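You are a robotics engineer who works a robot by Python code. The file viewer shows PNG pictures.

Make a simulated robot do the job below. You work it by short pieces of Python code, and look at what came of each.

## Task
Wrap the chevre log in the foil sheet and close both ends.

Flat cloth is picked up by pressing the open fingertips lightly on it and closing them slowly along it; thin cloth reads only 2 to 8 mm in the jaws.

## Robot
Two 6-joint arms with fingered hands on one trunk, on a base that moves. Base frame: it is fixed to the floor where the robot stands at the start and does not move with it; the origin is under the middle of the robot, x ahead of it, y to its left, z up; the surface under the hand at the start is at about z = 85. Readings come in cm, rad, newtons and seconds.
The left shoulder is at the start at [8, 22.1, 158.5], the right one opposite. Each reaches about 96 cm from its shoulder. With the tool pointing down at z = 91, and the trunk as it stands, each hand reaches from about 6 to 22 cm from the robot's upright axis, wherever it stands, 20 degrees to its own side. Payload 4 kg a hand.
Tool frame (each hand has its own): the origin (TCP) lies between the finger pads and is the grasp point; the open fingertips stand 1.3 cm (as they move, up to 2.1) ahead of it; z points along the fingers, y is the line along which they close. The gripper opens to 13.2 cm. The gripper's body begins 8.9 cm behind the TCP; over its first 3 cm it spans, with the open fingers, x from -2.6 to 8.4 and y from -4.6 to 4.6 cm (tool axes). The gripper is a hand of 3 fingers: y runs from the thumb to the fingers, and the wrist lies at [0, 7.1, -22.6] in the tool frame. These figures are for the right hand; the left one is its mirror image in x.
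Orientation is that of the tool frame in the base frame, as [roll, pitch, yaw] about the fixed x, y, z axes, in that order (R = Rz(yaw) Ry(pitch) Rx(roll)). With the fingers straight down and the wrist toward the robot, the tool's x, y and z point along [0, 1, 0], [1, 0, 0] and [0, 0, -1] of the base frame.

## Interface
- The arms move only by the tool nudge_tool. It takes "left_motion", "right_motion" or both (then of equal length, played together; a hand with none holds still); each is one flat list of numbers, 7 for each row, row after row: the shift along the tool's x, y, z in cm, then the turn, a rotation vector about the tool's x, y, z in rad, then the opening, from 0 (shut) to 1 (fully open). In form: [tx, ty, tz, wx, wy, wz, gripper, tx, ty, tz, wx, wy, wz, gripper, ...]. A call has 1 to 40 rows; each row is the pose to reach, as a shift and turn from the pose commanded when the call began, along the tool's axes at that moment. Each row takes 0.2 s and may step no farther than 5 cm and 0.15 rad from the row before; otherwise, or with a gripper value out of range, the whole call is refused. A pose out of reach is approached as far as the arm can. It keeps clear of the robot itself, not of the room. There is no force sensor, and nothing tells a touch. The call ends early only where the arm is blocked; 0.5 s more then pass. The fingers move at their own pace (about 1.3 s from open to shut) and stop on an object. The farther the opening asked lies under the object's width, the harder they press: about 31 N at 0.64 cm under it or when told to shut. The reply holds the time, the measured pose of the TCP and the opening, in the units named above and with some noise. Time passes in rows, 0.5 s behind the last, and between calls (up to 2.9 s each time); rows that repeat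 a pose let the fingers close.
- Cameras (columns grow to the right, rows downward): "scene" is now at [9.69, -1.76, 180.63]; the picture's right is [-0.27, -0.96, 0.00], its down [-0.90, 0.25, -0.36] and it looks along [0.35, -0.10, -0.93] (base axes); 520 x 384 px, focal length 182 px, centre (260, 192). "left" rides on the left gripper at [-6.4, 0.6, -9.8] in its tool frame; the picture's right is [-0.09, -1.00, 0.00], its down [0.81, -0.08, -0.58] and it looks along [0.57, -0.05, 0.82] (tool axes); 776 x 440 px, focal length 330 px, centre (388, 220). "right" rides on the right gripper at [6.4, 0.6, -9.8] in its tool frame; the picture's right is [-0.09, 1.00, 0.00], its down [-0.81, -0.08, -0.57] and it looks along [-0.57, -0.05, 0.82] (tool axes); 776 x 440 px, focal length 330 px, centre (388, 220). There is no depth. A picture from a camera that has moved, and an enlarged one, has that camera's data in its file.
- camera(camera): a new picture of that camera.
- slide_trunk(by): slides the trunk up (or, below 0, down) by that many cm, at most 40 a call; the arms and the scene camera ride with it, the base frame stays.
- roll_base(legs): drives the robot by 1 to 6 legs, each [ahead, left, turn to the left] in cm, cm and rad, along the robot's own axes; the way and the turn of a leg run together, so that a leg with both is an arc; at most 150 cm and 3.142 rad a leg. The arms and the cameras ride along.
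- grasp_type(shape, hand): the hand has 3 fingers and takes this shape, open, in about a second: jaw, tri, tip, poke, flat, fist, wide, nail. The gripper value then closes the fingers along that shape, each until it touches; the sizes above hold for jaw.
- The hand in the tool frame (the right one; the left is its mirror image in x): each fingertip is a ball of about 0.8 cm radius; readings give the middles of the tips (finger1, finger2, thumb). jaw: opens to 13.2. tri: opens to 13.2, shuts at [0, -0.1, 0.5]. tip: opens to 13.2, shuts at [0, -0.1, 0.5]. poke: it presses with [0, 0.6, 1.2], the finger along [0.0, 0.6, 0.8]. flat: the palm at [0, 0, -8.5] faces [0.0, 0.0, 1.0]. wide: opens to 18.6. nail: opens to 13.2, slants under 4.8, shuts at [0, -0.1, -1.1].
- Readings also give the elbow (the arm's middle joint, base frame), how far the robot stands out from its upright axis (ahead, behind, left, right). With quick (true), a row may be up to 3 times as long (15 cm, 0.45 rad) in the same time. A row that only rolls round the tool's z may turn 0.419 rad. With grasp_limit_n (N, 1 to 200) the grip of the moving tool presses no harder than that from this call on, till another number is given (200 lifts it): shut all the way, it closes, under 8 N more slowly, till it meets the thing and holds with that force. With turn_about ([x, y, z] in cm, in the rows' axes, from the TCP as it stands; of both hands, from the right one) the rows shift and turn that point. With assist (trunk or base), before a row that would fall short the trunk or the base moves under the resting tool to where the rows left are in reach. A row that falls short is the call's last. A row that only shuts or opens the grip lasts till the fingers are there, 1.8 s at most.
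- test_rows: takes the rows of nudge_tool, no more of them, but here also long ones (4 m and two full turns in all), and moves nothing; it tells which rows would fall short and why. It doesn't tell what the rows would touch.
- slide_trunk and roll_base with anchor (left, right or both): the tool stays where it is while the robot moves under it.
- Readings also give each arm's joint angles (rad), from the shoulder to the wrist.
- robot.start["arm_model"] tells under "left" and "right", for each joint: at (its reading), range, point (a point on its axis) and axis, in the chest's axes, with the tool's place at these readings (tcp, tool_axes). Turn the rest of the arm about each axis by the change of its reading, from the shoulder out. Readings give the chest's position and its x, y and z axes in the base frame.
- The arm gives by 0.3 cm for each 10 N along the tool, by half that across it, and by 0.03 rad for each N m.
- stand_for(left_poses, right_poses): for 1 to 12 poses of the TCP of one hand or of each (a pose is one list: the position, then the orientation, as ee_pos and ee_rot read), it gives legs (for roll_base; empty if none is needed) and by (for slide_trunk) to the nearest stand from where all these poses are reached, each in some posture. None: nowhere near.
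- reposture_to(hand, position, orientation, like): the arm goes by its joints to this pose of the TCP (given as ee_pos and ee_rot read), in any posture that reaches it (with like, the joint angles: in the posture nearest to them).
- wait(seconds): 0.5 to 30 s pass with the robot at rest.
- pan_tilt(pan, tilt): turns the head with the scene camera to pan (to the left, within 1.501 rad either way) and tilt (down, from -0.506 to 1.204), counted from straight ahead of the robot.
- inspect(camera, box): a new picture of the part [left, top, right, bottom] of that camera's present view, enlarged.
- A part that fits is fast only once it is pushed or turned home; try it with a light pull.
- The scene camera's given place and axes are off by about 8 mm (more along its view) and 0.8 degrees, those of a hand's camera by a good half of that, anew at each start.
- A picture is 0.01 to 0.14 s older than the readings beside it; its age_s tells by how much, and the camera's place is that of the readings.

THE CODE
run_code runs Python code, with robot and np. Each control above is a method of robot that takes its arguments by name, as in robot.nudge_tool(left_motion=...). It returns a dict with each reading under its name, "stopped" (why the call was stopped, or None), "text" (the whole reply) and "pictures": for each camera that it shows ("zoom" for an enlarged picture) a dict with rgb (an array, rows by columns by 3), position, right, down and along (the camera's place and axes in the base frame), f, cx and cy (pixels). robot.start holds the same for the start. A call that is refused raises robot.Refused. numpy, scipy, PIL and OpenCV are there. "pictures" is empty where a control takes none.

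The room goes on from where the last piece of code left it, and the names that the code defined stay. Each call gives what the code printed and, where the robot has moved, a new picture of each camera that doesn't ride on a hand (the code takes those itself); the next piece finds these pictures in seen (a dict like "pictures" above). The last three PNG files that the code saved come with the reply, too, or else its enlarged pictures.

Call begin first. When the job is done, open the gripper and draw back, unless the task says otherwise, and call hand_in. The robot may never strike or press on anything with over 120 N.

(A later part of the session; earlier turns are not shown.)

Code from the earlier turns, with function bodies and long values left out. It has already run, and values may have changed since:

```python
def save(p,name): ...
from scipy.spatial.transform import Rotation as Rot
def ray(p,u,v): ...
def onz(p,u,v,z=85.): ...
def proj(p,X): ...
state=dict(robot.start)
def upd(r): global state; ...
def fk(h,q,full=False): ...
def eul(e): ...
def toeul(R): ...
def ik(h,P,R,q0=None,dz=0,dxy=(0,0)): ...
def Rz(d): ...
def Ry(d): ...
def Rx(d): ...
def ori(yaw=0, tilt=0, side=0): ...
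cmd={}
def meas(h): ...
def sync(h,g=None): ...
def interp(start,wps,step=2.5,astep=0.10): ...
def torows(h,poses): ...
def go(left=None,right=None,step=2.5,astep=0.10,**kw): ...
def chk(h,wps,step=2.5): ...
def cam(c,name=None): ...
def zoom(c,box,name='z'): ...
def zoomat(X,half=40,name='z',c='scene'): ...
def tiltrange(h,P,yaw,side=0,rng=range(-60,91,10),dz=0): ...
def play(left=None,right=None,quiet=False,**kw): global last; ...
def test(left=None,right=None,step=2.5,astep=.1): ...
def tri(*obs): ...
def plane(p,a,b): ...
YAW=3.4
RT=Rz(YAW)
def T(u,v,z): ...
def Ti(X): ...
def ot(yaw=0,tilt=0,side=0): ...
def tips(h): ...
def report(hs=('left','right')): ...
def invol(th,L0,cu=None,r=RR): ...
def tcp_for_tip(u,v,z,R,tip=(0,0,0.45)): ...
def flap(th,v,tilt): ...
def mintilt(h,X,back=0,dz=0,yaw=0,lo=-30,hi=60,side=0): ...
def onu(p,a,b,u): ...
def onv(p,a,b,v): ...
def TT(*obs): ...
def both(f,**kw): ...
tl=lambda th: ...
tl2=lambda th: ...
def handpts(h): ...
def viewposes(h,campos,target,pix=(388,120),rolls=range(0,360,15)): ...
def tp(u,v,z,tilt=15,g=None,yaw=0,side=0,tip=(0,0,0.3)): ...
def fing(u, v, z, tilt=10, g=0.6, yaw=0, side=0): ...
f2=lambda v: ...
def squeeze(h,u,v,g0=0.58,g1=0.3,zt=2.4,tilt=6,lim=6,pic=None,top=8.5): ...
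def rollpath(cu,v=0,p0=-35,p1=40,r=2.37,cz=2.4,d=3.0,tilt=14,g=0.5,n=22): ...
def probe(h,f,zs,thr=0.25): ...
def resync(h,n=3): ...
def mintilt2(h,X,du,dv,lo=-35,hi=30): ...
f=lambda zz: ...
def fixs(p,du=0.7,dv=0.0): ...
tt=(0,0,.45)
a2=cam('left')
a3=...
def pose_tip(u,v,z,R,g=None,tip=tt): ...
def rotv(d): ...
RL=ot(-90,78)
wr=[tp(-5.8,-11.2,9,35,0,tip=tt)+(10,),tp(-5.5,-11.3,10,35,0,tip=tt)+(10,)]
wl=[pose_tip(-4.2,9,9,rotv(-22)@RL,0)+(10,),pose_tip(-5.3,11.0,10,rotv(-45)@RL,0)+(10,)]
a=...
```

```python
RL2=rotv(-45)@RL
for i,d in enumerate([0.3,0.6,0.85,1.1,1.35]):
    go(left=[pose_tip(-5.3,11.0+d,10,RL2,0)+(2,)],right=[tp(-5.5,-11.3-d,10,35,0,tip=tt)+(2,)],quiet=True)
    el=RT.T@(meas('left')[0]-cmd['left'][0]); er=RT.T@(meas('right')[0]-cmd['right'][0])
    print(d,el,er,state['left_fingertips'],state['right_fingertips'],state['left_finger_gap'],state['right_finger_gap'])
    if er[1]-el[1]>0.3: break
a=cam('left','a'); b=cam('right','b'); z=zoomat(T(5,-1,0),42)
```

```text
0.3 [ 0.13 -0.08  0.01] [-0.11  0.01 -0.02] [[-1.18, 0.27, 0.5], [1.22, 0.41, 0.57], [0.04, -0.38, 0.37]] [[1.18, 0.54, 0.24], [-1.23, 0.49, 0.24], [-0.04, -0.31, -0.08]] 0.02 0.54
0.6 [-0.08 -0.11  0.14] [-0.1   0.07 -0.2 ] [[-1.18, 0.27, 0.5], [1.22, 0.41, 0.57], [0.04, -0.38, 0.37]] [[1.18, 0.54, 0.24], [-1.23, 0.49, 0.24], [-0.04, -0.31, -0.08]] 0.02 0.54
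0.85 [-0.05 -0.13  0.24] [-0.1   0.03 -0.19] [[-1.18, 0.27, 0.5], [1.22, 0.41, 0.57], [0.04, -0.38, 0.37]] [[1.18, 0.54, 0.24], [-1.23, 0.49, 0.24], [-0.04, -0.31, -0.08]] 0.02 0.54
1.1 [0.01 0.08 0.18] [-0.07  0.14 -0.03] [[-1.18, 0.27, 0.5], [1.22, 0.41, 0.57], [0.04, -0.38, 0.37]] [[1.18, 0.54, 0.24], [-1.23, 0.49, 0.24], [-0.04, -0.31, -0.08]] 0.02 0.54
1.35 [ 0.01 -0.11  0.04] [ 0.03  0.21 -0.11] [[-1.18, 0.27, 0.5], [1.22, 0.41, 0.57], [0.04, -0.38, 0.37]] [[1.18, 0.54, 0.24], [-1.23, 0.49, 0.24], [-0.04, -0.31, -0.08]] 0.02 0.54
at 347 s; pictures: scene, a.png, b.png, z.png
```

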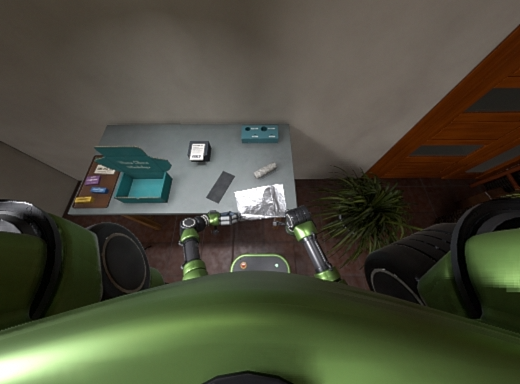

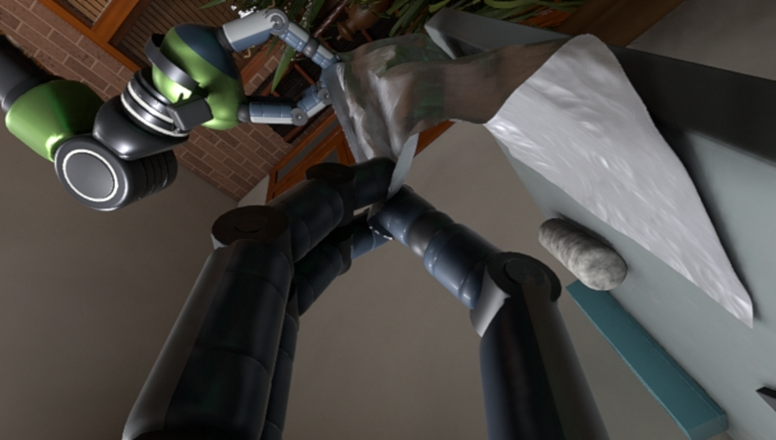

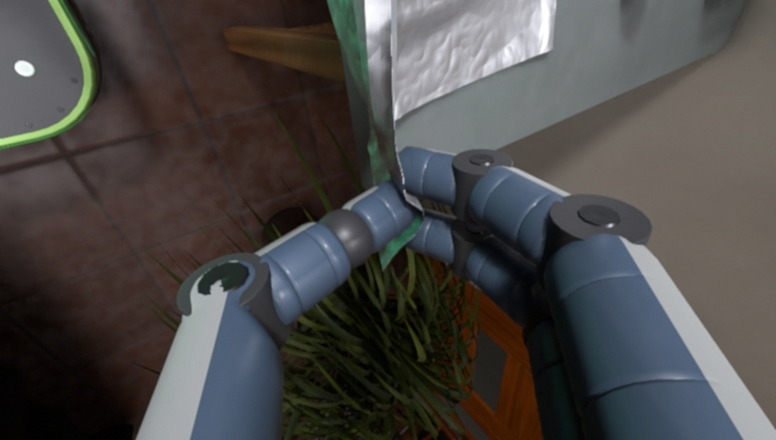

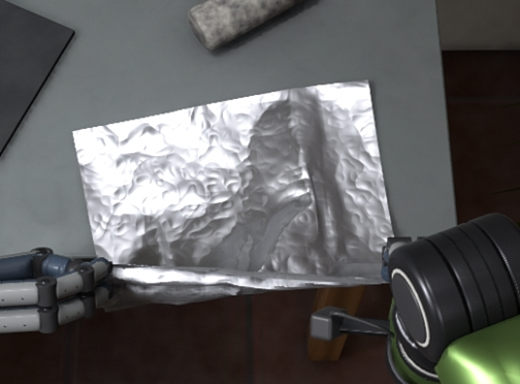

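```python
def rigid(h,center,dyaw,shift,n=12):
    P,R,g=cmd[h]; out=[]
    for s in np.linspace(0,1,n+1)[1:]:
        Q=Rz(dyaw*s); out.append((center+Q@(P-center)+RT@np.array(shift)*s,Q@R,g))
    return out
go(left=[pose_tip(-5.3,12.2,10,RL2,0)],right=[tp(-5.5,-12.5,10,35,0,tip=tt)],quiet=True)
c=T(-5.4,0,10)
wl=rigid('left',c,-9,[3.3,0,-0.8]); wr=rigid('right',c,-9,[3.3,0,-0.8])
if test(wl,wr):
    go(left=wl,right=wr); a=cam('left','a'); b=cam('right','b'); z=zoomat(T(10,-1,0),46)
```

```text
left: T=[ 0.03 12.41  9.4 ] err=[ 0.12 -0.07  0.13] aerr=[-0.1  -0.08 -0.22] gap=0.02 tips=[[-1.0, 12.02, 8.68], [0.58, 11.67, 10.46], [0.32, 12.08, 9.11]]
right: T=[ -4.27 -12.24   9.44] err=[ 0.14  0.05 -0.13] aerr=[-0.1   0.09 -0.06] gap=0.53 tips=[[-3.51, -11.16, 9.55], [-3.92, -13.51, 9.55], [-4.58, -12.23, 9.33]]
at 351 s; pictures: scene, a.png, b.png, z.png
```

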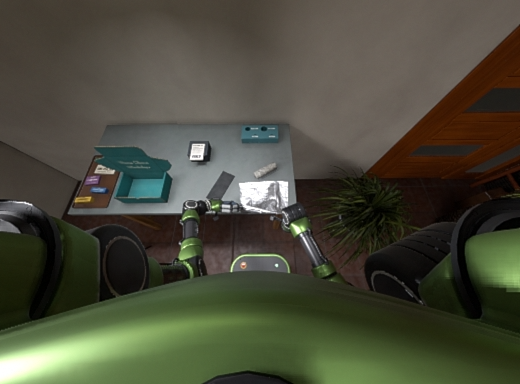

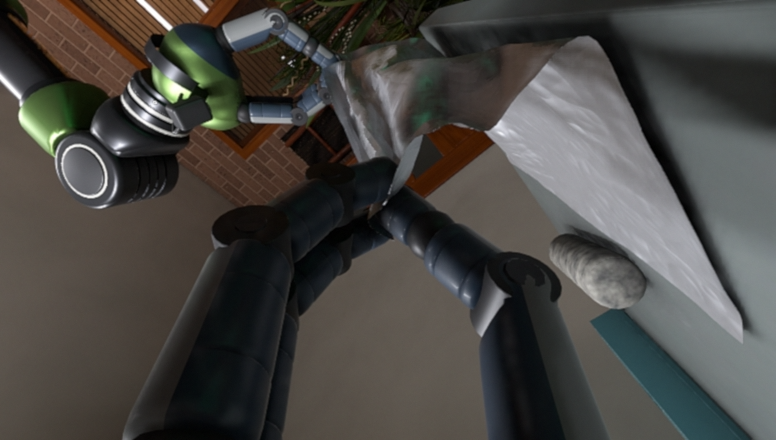

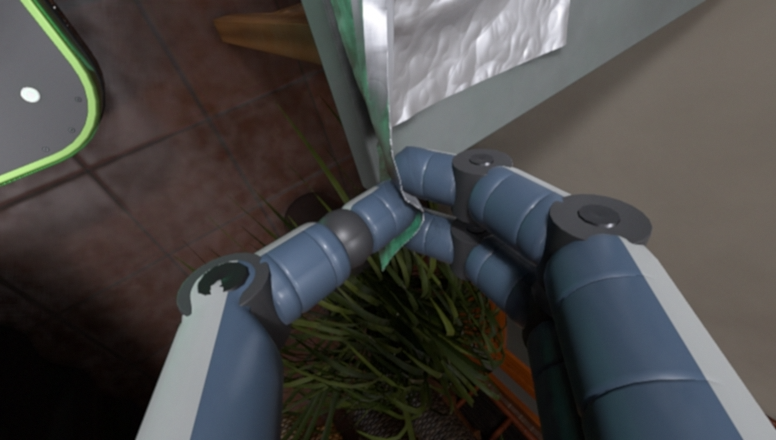

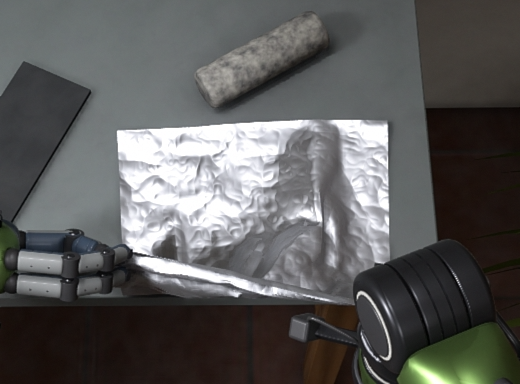

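```python
go(right=[(None,None,0.25,4),(None,None,0.25,2)],quiet=True)
P,R,g=cmd['right']
go(right=[(P-R[:,2]*3,R,0.3)],step=0.8,quiet=True); b=cam('right','b')
zf=fixs(z)
e1=(onz(zf,194,73,87.2)+onz(zf,214,108,87.2))/2; e2=(onz(zf,314,12,87.2)+onz(zf,329,42,87.2))/2
print(Ti(e1),Ti(e2),Ti((e1+e2)/2),np.degrees(np.arctan2(*(Ti(e2)-Ti(e1))[1::-1])))
for du in (10,14,18):
    d=RT[:2,0]*du
    print(du,[ (round(e,2),q) for q,e in [ik('right',*tp(25.8,-1.5,zz,0,yaw=-58)[:2],dxy=d) for zz in (2,9)]], ik('left',cmd['left'][0]+RT[:,0]*5,cmd['left'][1],dxy=d))
```

```text
[21.59  4.8   2.2 ] [29.31 -7.72  2.2 ] [25.45 -1.46  2.2 ] -58.32228624811197
10 [(np.float64(0.94), array([-0.24,  0.73,  0.  ,  0.21,  0.69, -1.27,  0.92])), (np.float64(0.0), array([-0.23,  0.52,  0.  ,  0.82,  0.66, -1.6 ,  1.18]))] (array([ 0.41, -0.19,  0.  ,  1.3 ,  1.08, -1.18, -2.9 ]), np.float64(3.370969216843743e-14))
14 [(np.float64(0.0), array([-0.25,  0.49,  0.  ,  0.65,  0.67, -1.43,  1.07])), (np.float64(0.0), array([-0.25,  0.37,  0.  ,  1.06,  0.66, -1.66,  1.25]))] (array([ 0.48, -0.28,  0.  ,  1.37,  1.07, -1.23, -2.95]), np.float64(1.7206202589769447e-10))
18 [(np.float64(0.0), array([-0.27,  0.32,  0.  ,  0.92,  0.67, -1.5 ,  1.15])), (np.float64(0.0), array([-0.27,  0.25,  0.  ,  1.24,  0.67, -1.69,  1.3 ]))] (array([ 0.57, -0.37,  0.  ,  1.44,  1.03, -1.29, -3.  ]), np.float64(0.2609660931892347))
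at 358 s; pictures: scene, b.png
```

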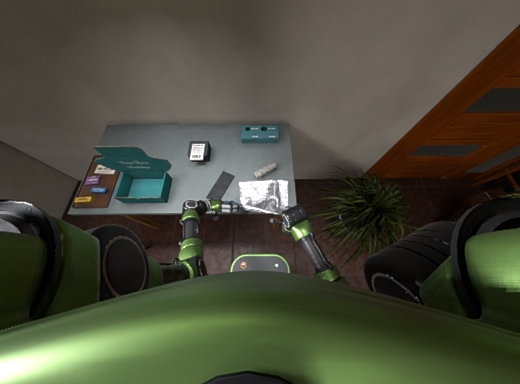

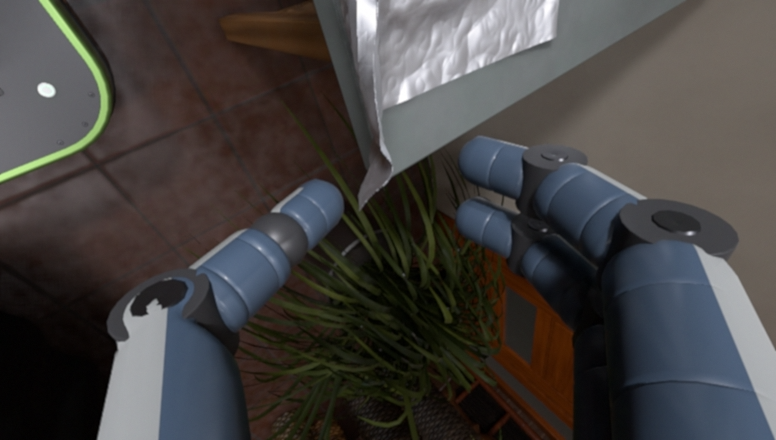

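```python
w=[tp(-5,-14,15,38,0.5,yaw=-10),tp(5,-10,16,22,1,yaw=-50),tp(13,-4,14,10,1,yaw=-58)]
chk('right',w)
if test(right=w):
    go(right=w,quiet=True)
    r=upd(robot.roll_base(legs=[[12,0,0]],anchor='left')); print(r['stopped'],state['robot x, y, heading'],[k for k in r if 'short' in k or 'reach' in k])
    upd(robot.grasp_type(shape='wide',hand='right')); resync('right',1); cmd['right'][2]=1; resync('left',1); report(); print(state['right_fingertips'])
    w=[tp(25.45,-1.46,9,0,1,yaw=-58.3,tip=(0,0,0))]
    if test(right=w): go(right=w); b=cam('right'); print(state['right_fingertips']); z=zoomat(T(14,-1,0),50)
```

```text
right worst 0.0 margin 0.11 q [-0.28  0.32  0.    1.31  0.51 -1.77  1.35]
None [-0.43, -12.98, 0.057] []
left: T=[-0.08 12.53  9.38] err=[0. 0. 0.] aerr=[0. 0. 0.] gap=0.02 tips=[[-1.1, 12.14, 8.66], [0.47, 11.79, 10.44], [0.22, 12.19, 9.09]]
right: T=[25.11 -3.75 14.22] err=[ 0.01 -0.   -0.01] aerr=[0. 0. 0.] gap=18.47 tips=[[31.38, -11.27, 17.06], [29.32, -12.55, 17.13], [19.55, 5.07, 13.84]]
[[1.28, 10.06, -1.08], [-1.14, 10.05, -1.15], [0.01, -10.33, -1.47]]
right: T=[25.18 -1.67  9.06] err=[-0.27 -0.21  0.06] aerr=[-0.    0.07 -0.15] gap=18.47 tips=[[31.53, -9.57, 10.13], [29.46, -10.83, 10.21], [19.78, 7.14, 10.54]]
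[[1.28, 10.06, -1.08], [-1.14, 10.05, -1.15], [0.01, -10.33, -1.47]]
at 371 s; pictures: scene, right.png, z.png
```

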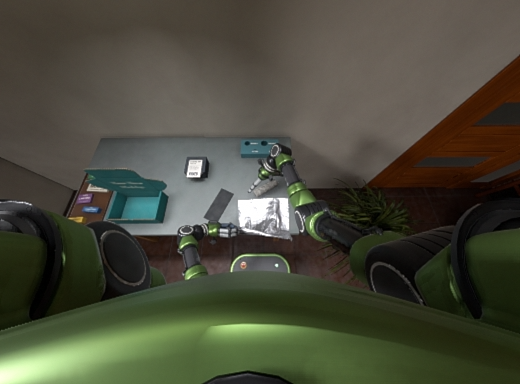

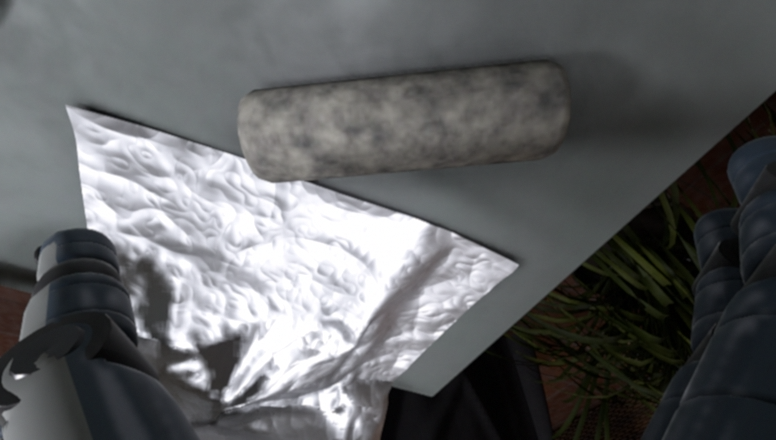

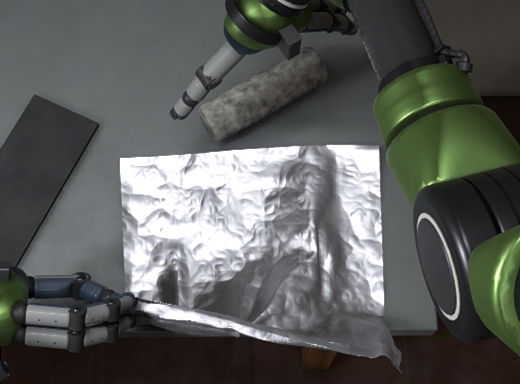

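```python
P,R=meas('right')
pts=[R.T@(onz(b,*uv,87.15)-P) for uv in [(255,90),(545,61),(275,181),(545,158)]]
print(np.array(pts)); print([R.T@(onz(b,*uv,zz)-P) for uv,zz in [((239,125),89.2),((571,110),89.2)]])
```

```text
[[ 3.21 -6.13  6.91]
 [ 3.21  7.61  6.9 ]
 [-1.74 -6.6   6.92]
 [-1.72  8.48  6.91]]
[array([ 2.22, -6.51,  4.86]), array([1.52, 8.25, 4.85])]
at 371 s; pictures: none, as the robot has not moved
```

```python
Rg=cmd['right'][1]; G=P+R@np.array([0.55,0.35,0]); G[2]=85+2.3
go(right=[(G+[0,0,4],Rg,1),(G,Rg,1)],step=1.2); b=cam('right','a')
go(right=[(None,None,0.85,4),(None,None,0.68,5),(None,None,0.68,4)],grasp_limit_n=10); print(state['right_fingertips']); b=cam('right','b')
```

```text
right: T=[25.71 -1.83  2.33] err=[-0.12 -0.15  0.03] aerr=[ 0.14 -0.05 -0.15] gap=18.47 tips=[[32.06, -9.73, 3.4], [29.99, -10.99, 3.46], [20.31, 6.98, 3.82]]
right: T=[25.73 -1.73  2.32] err=[-0.09 -0.05  0.02] aerr=[ 0.24  0.01 -0.15] gap=16.27 tips=[[31.38, -8.57, 2.57], [29.24, -9.82, 2.54], [21.06, 5.9, 2.83]]
[[1.23, 8.78, -0.28], [-1.25, 8.73, -0.25], [0.01, -8.95, -0.48]]
at 381 s; pictures: scene, a.png, b.png
```

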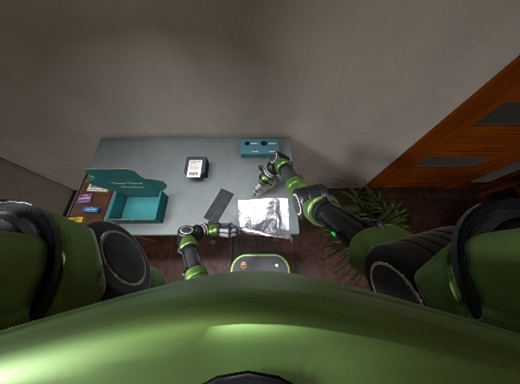

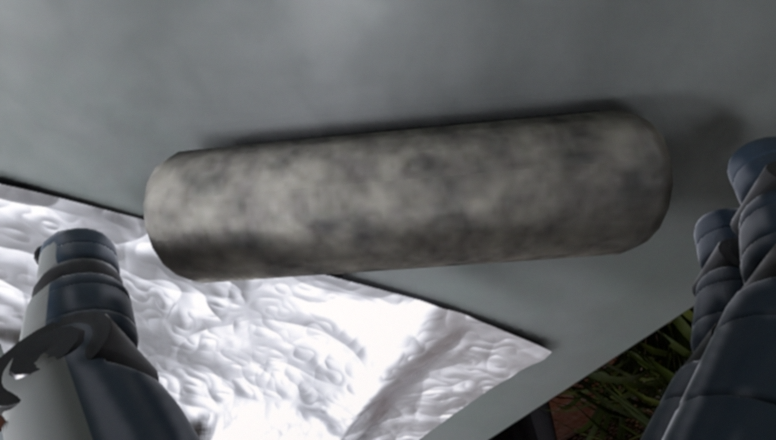

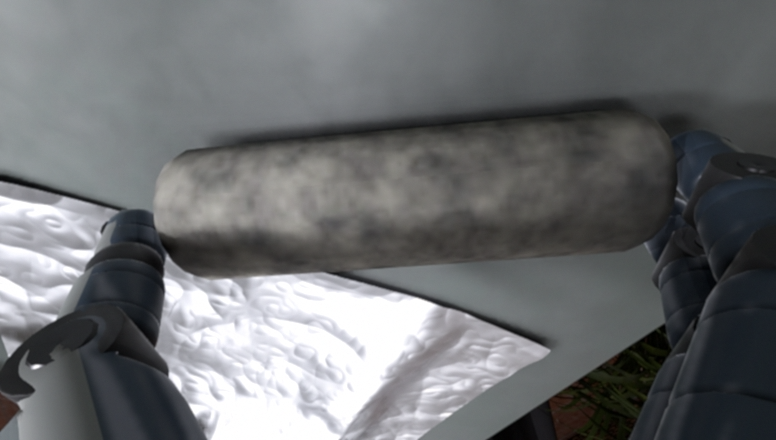

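```python
P,R=meas('right')
for zz in (89.3,88.5,87.15): print(zz,[R.T@(onz(b,*uv,zz)-P) for uv in [(155,205),(675,175),(190,150),(620,111),(200,276),(620,251)]])
a=zoom('right',[60,120,300,330],'a'); c=zoom('right',[560,80,776,300],'c'); z=zoomat(T(25,-1,0),25)
```

```text
89.3 [array([ 1.91, -6.49, -1.95]), array([ 1.56,  7.7 , -2.  ]), array([ 3.41, -4.78, -1.96]), array([ 3.42,  5.74, -1.99]), array([-0.9 , -6.39, -1.96]), array([-1.02,  7.06, -2.01])]
88.5 [array([ 1.46, -7.21, -1.15]), array([ 1.08,  8.43, -1.21]), array([ 3.11, -5.32, -1.15]), array([ 3.13,  6.27, -1.2 ]), array([-1.63, -7.1 , -1.16]), array([-1.76,  7.73, -1.21])]
87.15 [array([ 0.7 , -8.42,  0.2 ]), array([0.26, 9.66, 0.14]), array([ 2.62, -6.24,  0.2 ]), array([2.64, 7.17, 0.15]), array([-2.87, -8.29,  0.19]), array([-3.02,  8.85,  0.13])]
at 385 s; pictures: a.png, c.png, z.png
```

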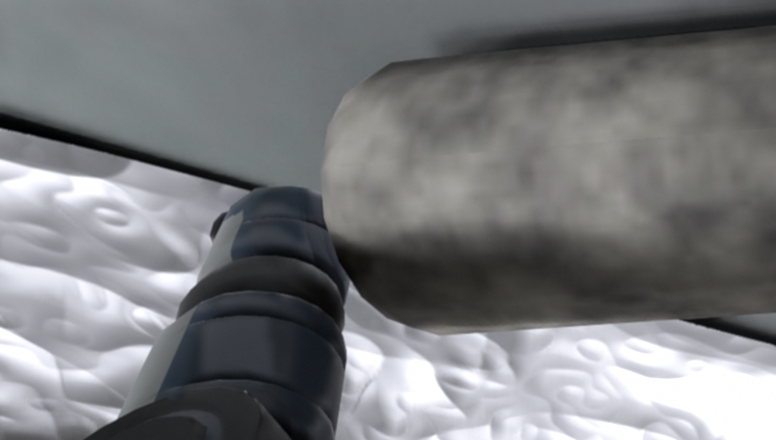

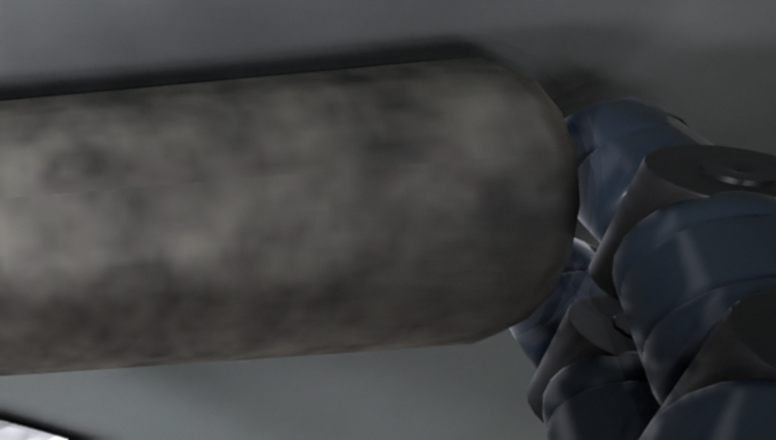

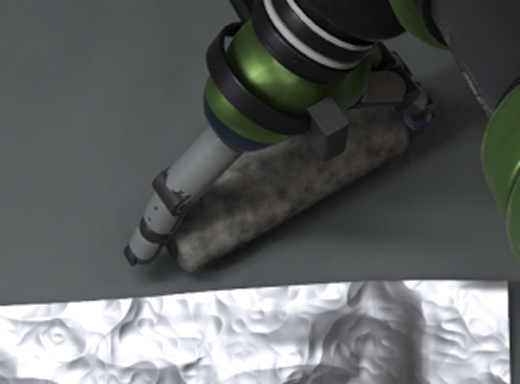

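```python
go(right=[(None,None,0.5,3),(None,None,0.5,6)],grasp_limit_n=10); print(state['right_fingertips']); b=cam('right','b'); z=zoomat(T(25,-1,0),25)
```

```text
right: T=[25.73 -1.75  2.31] err=[-0.1  -0.07  0.01] aerr=[ 0.24  0.01 -0.15] gap=16.36 tips=[[31.37, -8.59, 2.56], [29.19, -9.67, 2.57], [21.06, 5.88, 2.82]]
[[1.23, 8.78, -0.28], [-1.2, 8.56, -0.29], [0.01, -8.95, -0.48]]
at 390 s; pictures: scene, b.png, z.png
```

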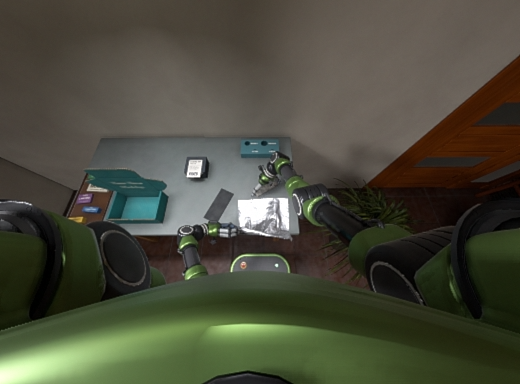

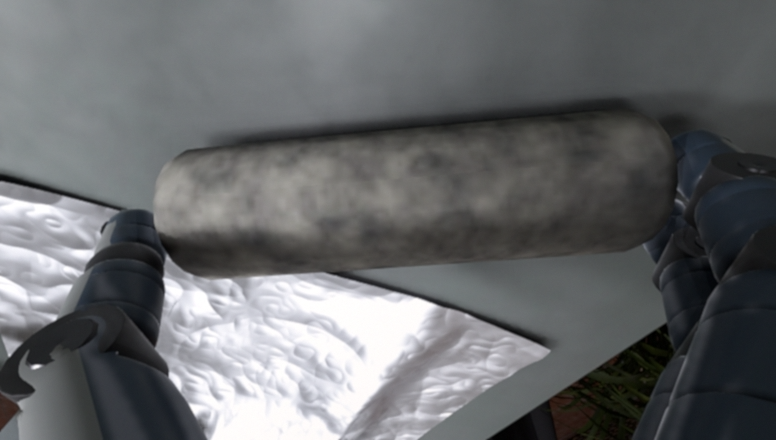

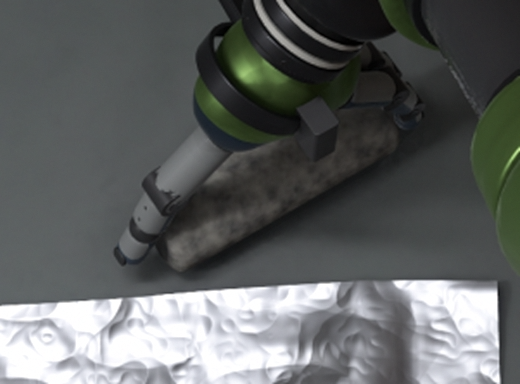

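```python
go(right=[(None,None,1,4),(None,None,1,3)],quiet=True)
go(right=[(G+[0,0,7],Rg,1)],step=1.5,quiet=True)
upd(robot.grasp_type(shape='jaw',hand='right')); cmd['right'][2]=1
Gt=Ti(G)
w=[tp(Gt[0]-1,Gt[1]-0.3,9,10,0.7,yaw=-15,tip=(0,0,0)),tp(Gt[0],Gt[1]-0.3,8,18,0.62,yaw=31.7,tip=(0,0,0))]
for t in (5,10,15,20,25): print(t,ik('right',*tp(Gt[0],Gt[1],2.4,t,yaw=31.7)[:2]),ik('left',*tp(Gt[0],Gt[1],2.4,t,yaw=31.7)[:2])[1])
chk('right',w)
```

```text
5 (array([-0.39,  0.76,  0.  ,  0.21, -0.09, -1.55, -0.14]), np.float64(1.0818465649950013)) 1.546082140195108
10 (array([-0.38,  0.64,  0.  ,  0.43, -0.08, -1.59, -0.15]), np.float64(3.486729053314747e-14)) 0.6466677446481786
15 (array([-0.38,  0.5 ,  0.  ,  0.69, -0.07, -1.62, -0.17]), np.float64(6.179477887950878e-14)) 4.769495973970309e-14
20 (array([-0.37,  0.4 ,  0.  ,  0.84, -0.06, -1.59, -0.18]), np.float64(3.1868306083879067e-13)) 1.0904857928577706e-11
25 (array([-0.36,  0.33,  0.  ,  0.95, -0.05, -1.54, -0.19]), np.float64(1.9651396038934616e-12)) 7.310704846371216e-14
right worst 0.0 margin 0.13 q [-0.37  0.36  0.    1.07 -0.07 -1.81 -0.19]
at 398 s; pictures: scene
```

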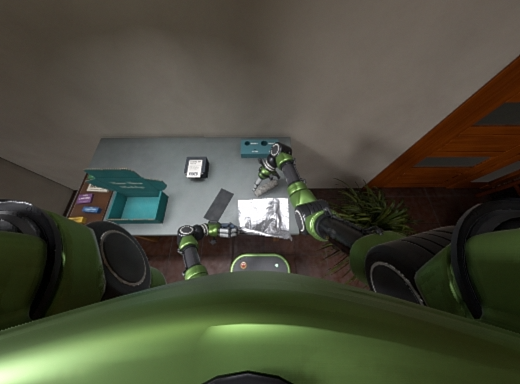

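```python
if test(right=w):
    go(right=w); go(right=[(None,None,None,3)],quiet=True); b=cam('right')
```

```text
right: T=[25.66 -2.21  7.92] err=[-0.16 -0.23 -0.08] aerr=[ 0.17 -0.06 -0.02] gap=8.24 tips=[[29.15, 1.33, 8.9], [30.37, -0.77, 9.07], [21.74, -4.57, 5.97]]
at 405 s; pictures: scene, right.png
```

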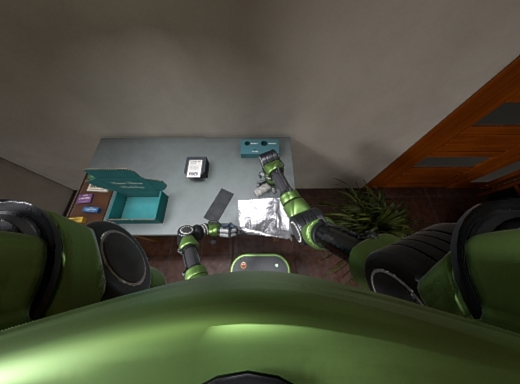

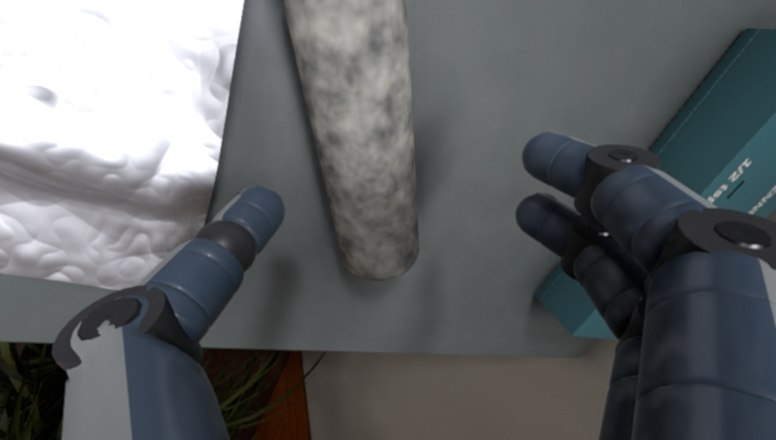

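```python
Q=Rz(YAW+31.7)
pts=np.array([Q.T@(onz(b,*uv,87.15)-G) for uv in [(285,0),(343,255),(405,0),(418,245)]]); print(pts, Q.T@(onz(b,381,280,89.0)-G))
du=pts[:,0].mean()-0.3; print(du)
C=G+Q@np.array([du,-0.1,0]); Ct=Ti(C)
go(right=[tp(Ct[0],Ct[1],5,13,0.55,yaw=31.7,tip=tt),tp(Ct[0],Ct[1],1.95,11,0.55,yaw=31.7,tip=tt)],step=1)
go(right=[(None,None,0.25,3),(None,None,0.25,6)],grasp_limit_n=8); b=cam('right','a')
go(right=[tp(Ct[0],Ct[1],3.5,11,0.25,yaw=31.7,tip=tt)],step=0.5); 
go(right=[tp(Ct[0]-1,Ct[1],7.5,14,0.25,yaw=20,tip=tt),tp(22,0,8,14,0.25,yaw=0,tip=tt)],step=1.2,astep=0.07); b=cam('right','b'); z=zoomat(T(14,-1,0),50)
```

```text
[[-1.93  6.   -0.15]
 [-1.93 -6.72 -0.15]
 [ 2.86  5.54 -0.15]
 [ 2.85 -7.59 -0.15]] [-0.23 -7.77  1.7 ]
0.1629410645459129
right: T=[25.9  -1.74  2.25] err=[-0.04 -0.02 -0.14] aerr=[ 0.27 -0.01  0.03] gap=7.26 tips=[[29.04, 1.59, 2.63], [30.32, -0.46, 2.62], [22.18, -4.02, 1.02]]
right: T=[25.93 -1.73  2.24] err=[-0.01 -0.01 -0.15] aerr=[ 0.27 -0.01  0.03] gap=4.49 tips=[[27.96, 0.93, 2.35], [29.15, -1.1, 2.34], [23.49, -3.22, 1.29]]
right: T=[25.74 -1.8   3.94] err=[-0.21 -0.08 -0.  ] aerr=[ 0.27 -0.01  0.03] gap=4.44 tips=[[27.77, 0.87, 4.05], [28.96, -1.17, 4.04], [23.3, -3.29, 2.99]]
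right: T=[21.86 -0.05  8.43] err=[-0.04 -0.05 -0.01] aerr=[0.11 0.16 0.05] gap=4.43 tips=[[24.97, 1.16, 8.69], [24.92, -1.2, 8.68], [19.04, -0.04, 7.35]]
at 418 s; pictures: scene, a.png, b.png, z.png
```

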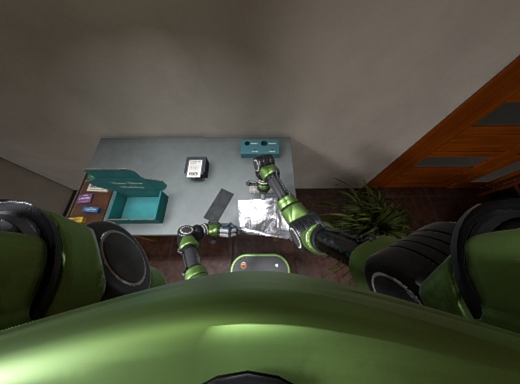

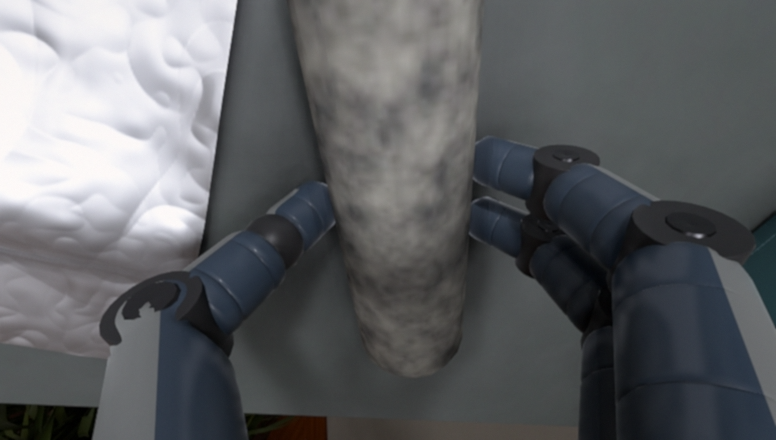

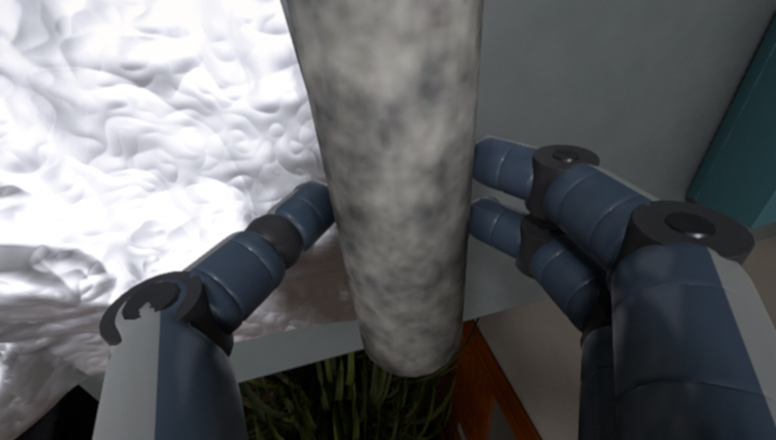

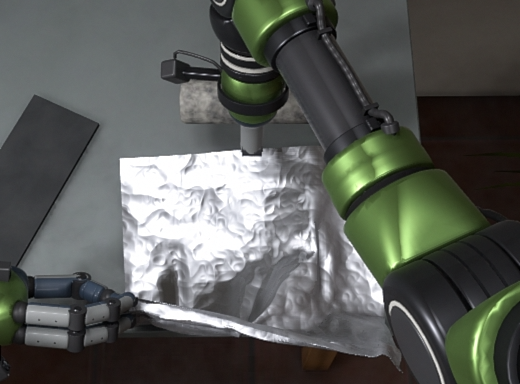

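```python
P,R,g=cmd['left']
w=[(P+RT@np.array([8,-0.3,-0.5]),R,g)]
if test(left=w): go(left=w,step=0.6)
z=zoomat(T(16,-1,0),50); a=cam('left','a'); b=cam('right','b')
print('log left end',Ti(onz(z,179,100,93)))
```

```text
left: T=[ 7.86 12.09  8.94] err=[-0.06 -0.14  0.06] aerr=[-0.12  0.02 -0.01] gap=0.02 tips=[[6.84, 11.7, 8.22], [8.41, 11.35, 10.0], [8.16, 11.75, 8.65]]
log left end [23.38  7.61  8.  ]
at 425 s; pictures: scene, z.png, a.png, b.png
```

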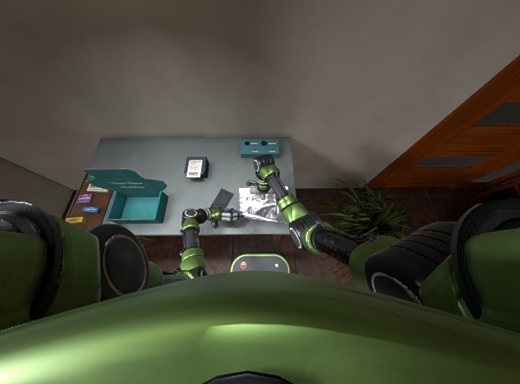

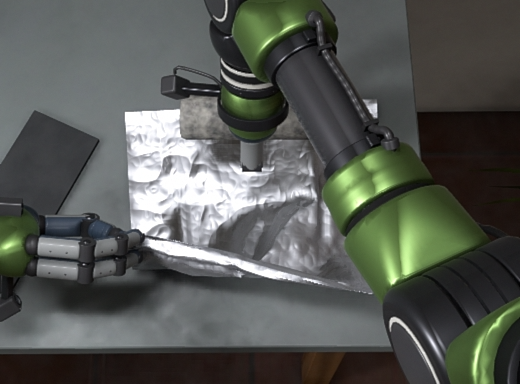

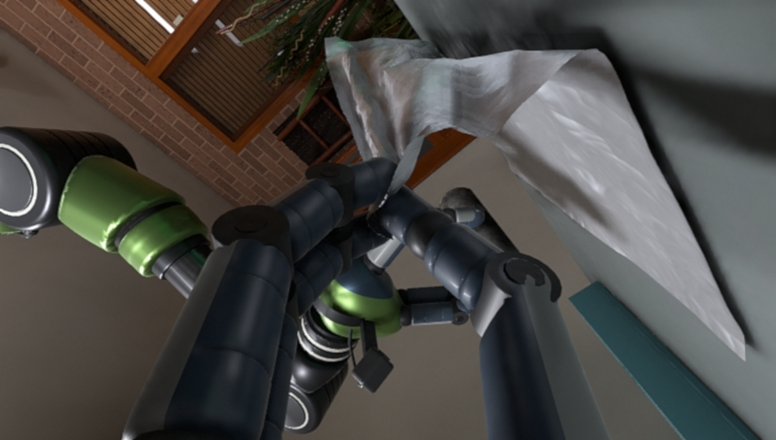

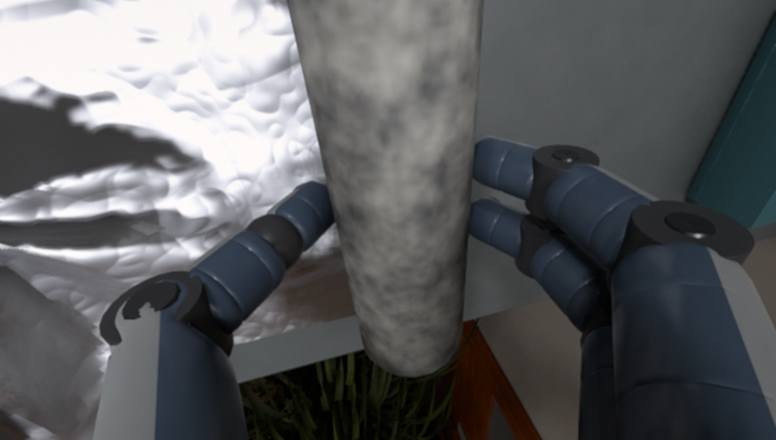

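```python
zf=fixs(z)
FL,FR,FO=[Ti(onz(zf,*uv,85.5)) for uv in [(125,112),(377,100),(130,268)]]; print(FL,FR,FO)
print(TT((a,745,359),(zf,125,112)),TT((a,597,49),(zf,130,268)))
wr=[tp(17,-0.2,6,6,0.25,yaw=2,tip=tt),tp(15.5,-0.2,3.5,0,0.25,yaw=2,tip=tt),tp(15.5,-0.2,2.1,0,0.25,yaw=2,tip=tt)]
chk('right',wr+[tp(11,-0.2,2.6,0,0.25,yaw=2,tip=tt)])
if test(right=wr):
    go(right=wr,step=0.7); z=zoomat(T(16,-1,0),50); a=cam('left','a'); b=cam('right','b')
```

```text
[26.22 14.08  0.5 ] [ 27.67 -14.13   0.5 ] [ 8.34 12.75  0.5 ]
(array([25.7 , 13.74,  1.3 ]), [0.27, 0.27]) (array([ 8.01, 12.63,  1.2 ]), [0.13, 0.13])
right worst 0.0 margin 0.04 q [-0.47  0.22  0.    1.1   0.3  -1.95  0.46]
right: T=[15.43 -0.31  2.64] err=[-0.07 -0.11  0.09] aerr=[ 0.22  0.21 -0.12] gap=4.43 tips=[[18.48, 1.0, 2.13], [18.58, -1.38, 2.11], [12.44, -0.39, 2.27]]
at 432 s; pictures: scene, z.png, a.png, b.png
```

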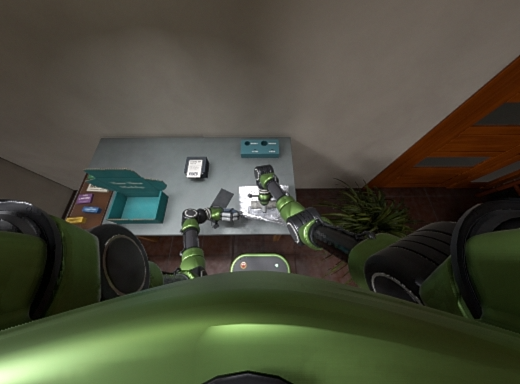

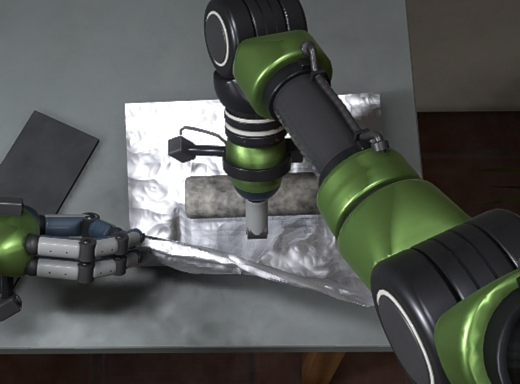

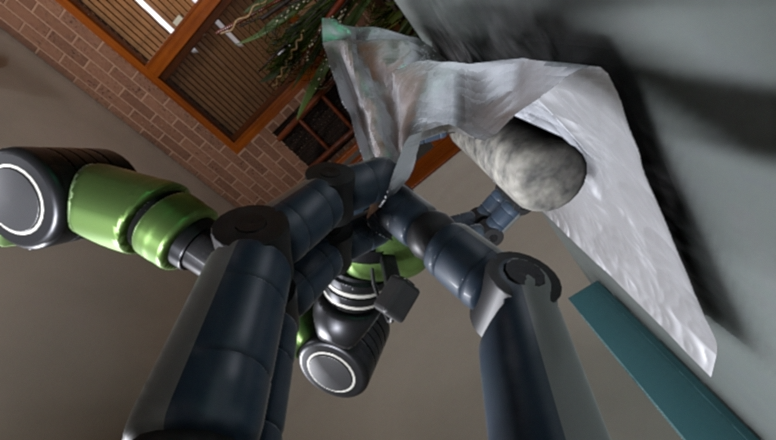

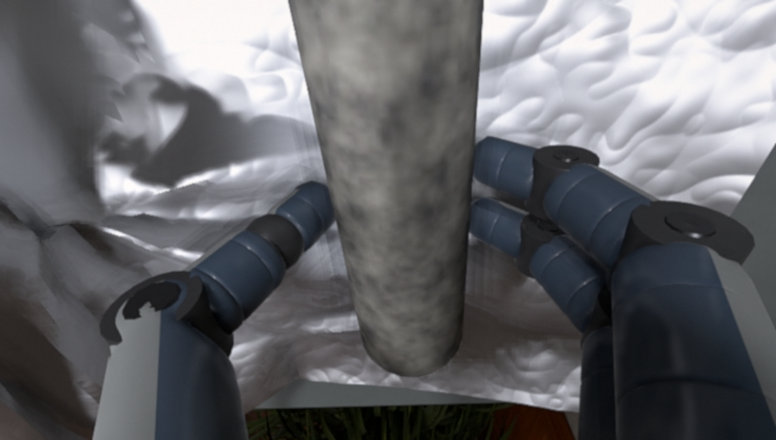

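```python
P,R,g=cmd['left']; print(Ti(P))
w=[(P+RT@np.array([-3,0.1,-0.3]),R,g),(P+RT@np.array([-6,0.2,-1.8]),Rz(6)@R,g)]
chk('left',w)
if test(left=w): go(left=w,step=0.5)
z=zoomat(T(16,-1,0),50); a=cam('left','a'); b=cam('right','b')
```

```text
[ 7.92 12.23  8.88]
left worst 0.07 margin 0.0 q [ 0.53 -0.33  0.    1.33  1.11 -1.15 -3.  ]
left: T=[ 1.98 12.27  7.11] err=[ 0.06 -0.15  0.03] aerr=[-0.08  0.   -0.01] gap=0.02 tips=[[1.0, 11.78, 6.39], [2.61, 11.6, 8.17], [2.31, 11.97, 6.82]]
at 439 s; pictures: scene, z.png, a.png, b.png
```

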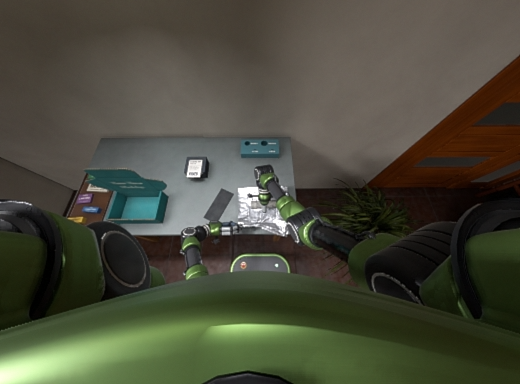

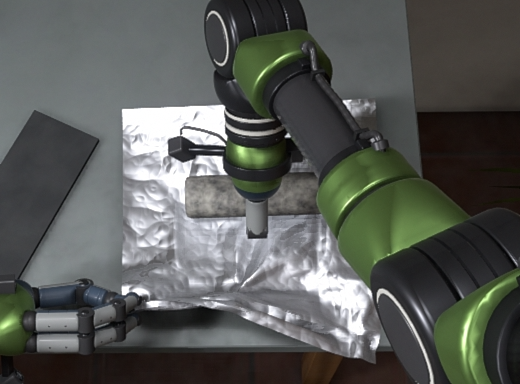

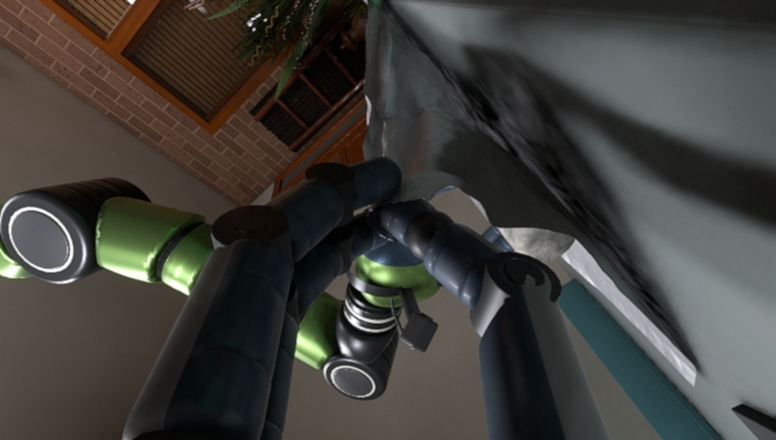

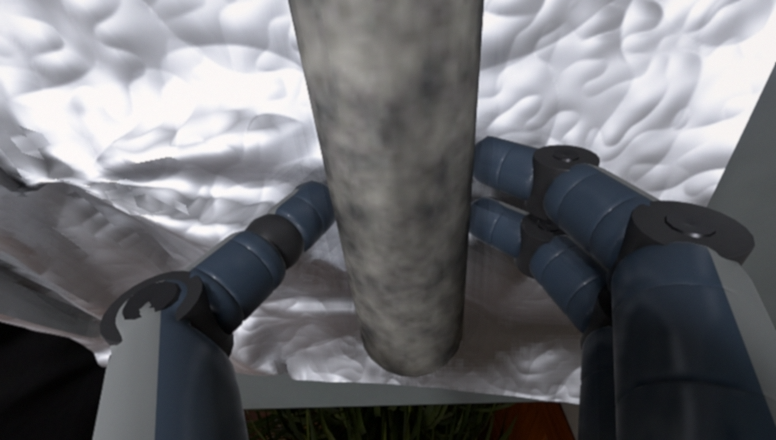

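```python
wr=[tp(15.5,-0.2,3.6,0,0.25,yaw=2,tip=tt),tp(10.6,0,3.4,2,0.25,yaw=2,tip=tt),tp(10.6,0,2.1,2,0.25,yaw=2,tip=tt)]
chk('right',wr)
if test(right=wr):
    go(right=wr,step=0.6); z=zoomat(T(16,-1,0),50); a=cam('left','a'); b=cam('right','b')
```

```text
right worst 0.0 margin 0.04 q [-0.49  0.2   0.    1.12  0.29 -1.92  0.47]
right: T=[10.38 -0.17  2.52] err=[-0.21 -0.17 -0.03] aerr=[-0.12  0.3  -0.12] gap=4.45 tips=[[13.44, 1.13, 2.11], [13.55, -1.24, 2.1], [7.4, -0.25, 2.05]]
at 446 s; pictures: scene, z.png, a.png, b.png
```

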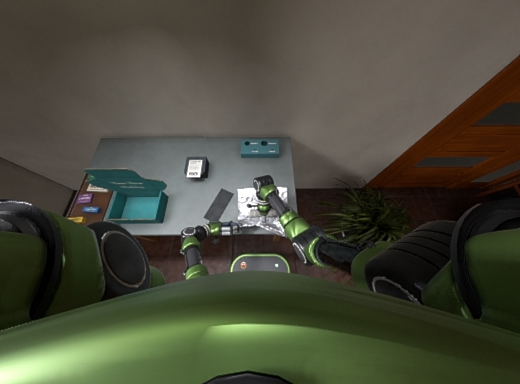

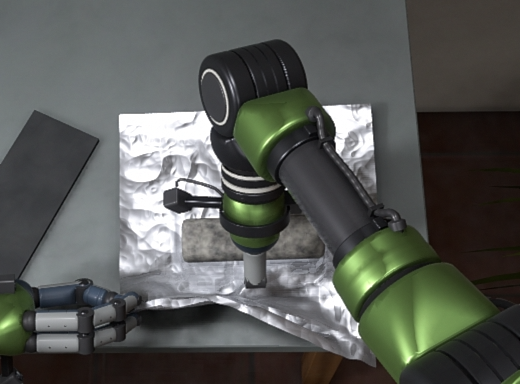

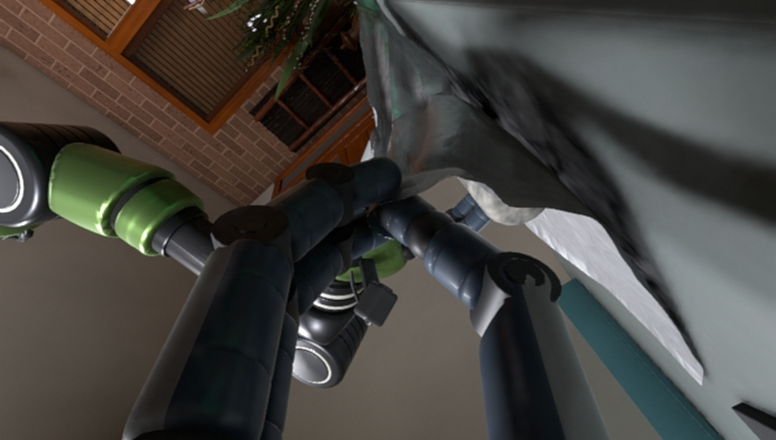

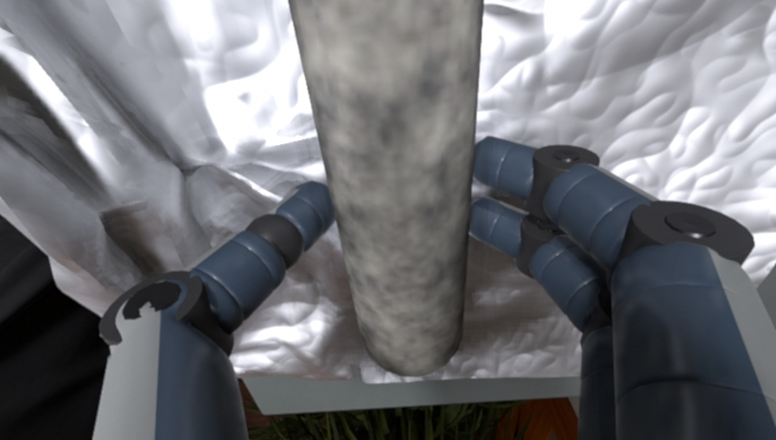

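```python
go(right=[(None,None,0.36,3),(None,None,0.42,3),(None,None,0.5,3)],quiet=True); b=cam('right','a')
go(right=[tp(11,0,5.5,8,0.5,yaw=2,tip=tt)],step=0.8,quiet=True); b=cam('right','b')
```

```text
at 453 s; pictures: scene, a.png, b.png
```

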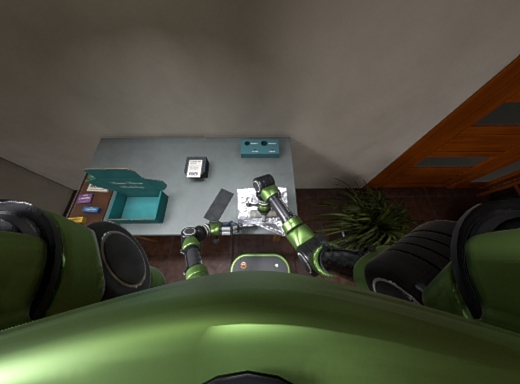

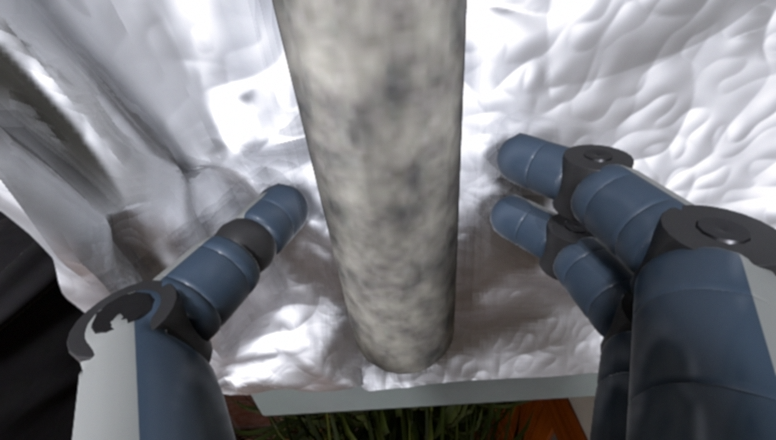

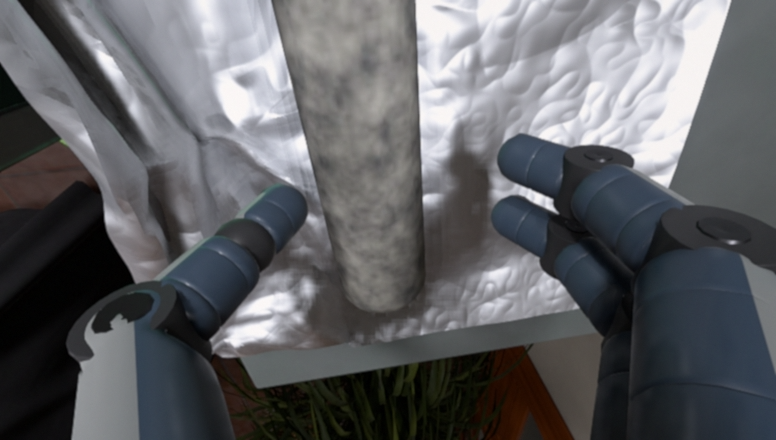

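```python
wr=[tp(11,0,10,22,0.5,tip=tt),tp(6,-14,13,35,0.4,yaw=20,tip=tt),tp(1,-21,9,62,0.35,yaw=80,tip=tt)]
chk('right',wr)
if test(right=wr):
    go(right=wr[:1],quiet=True); b0=cam('right','a'); go(right=wr[1:]); z=zoomat(T(12,-1,0),48); b=cam('right','b')
```

```text
right worst 0.0 margin 0.07 q [ 0.73 -0.28  0.    1.65  0.32 -1.59 -2.16]
right hand would fall short: row 16, 17, 18, 19, 20, 21, 22 (row 16: the arm would meet the robot's body; short by 1.0 cm and 0.105 rad; another posture of the arm reaches the last pose; with assist the robot looks for a place from which the rows are in reach)
right fingertips at the last pose, as now bent (base frame): [[29.9, -32.5, 97.5], [32.3, -32.8, 97.5], [30.7, -36.6, 90.3]]
at 456 s; pictures: scene
```

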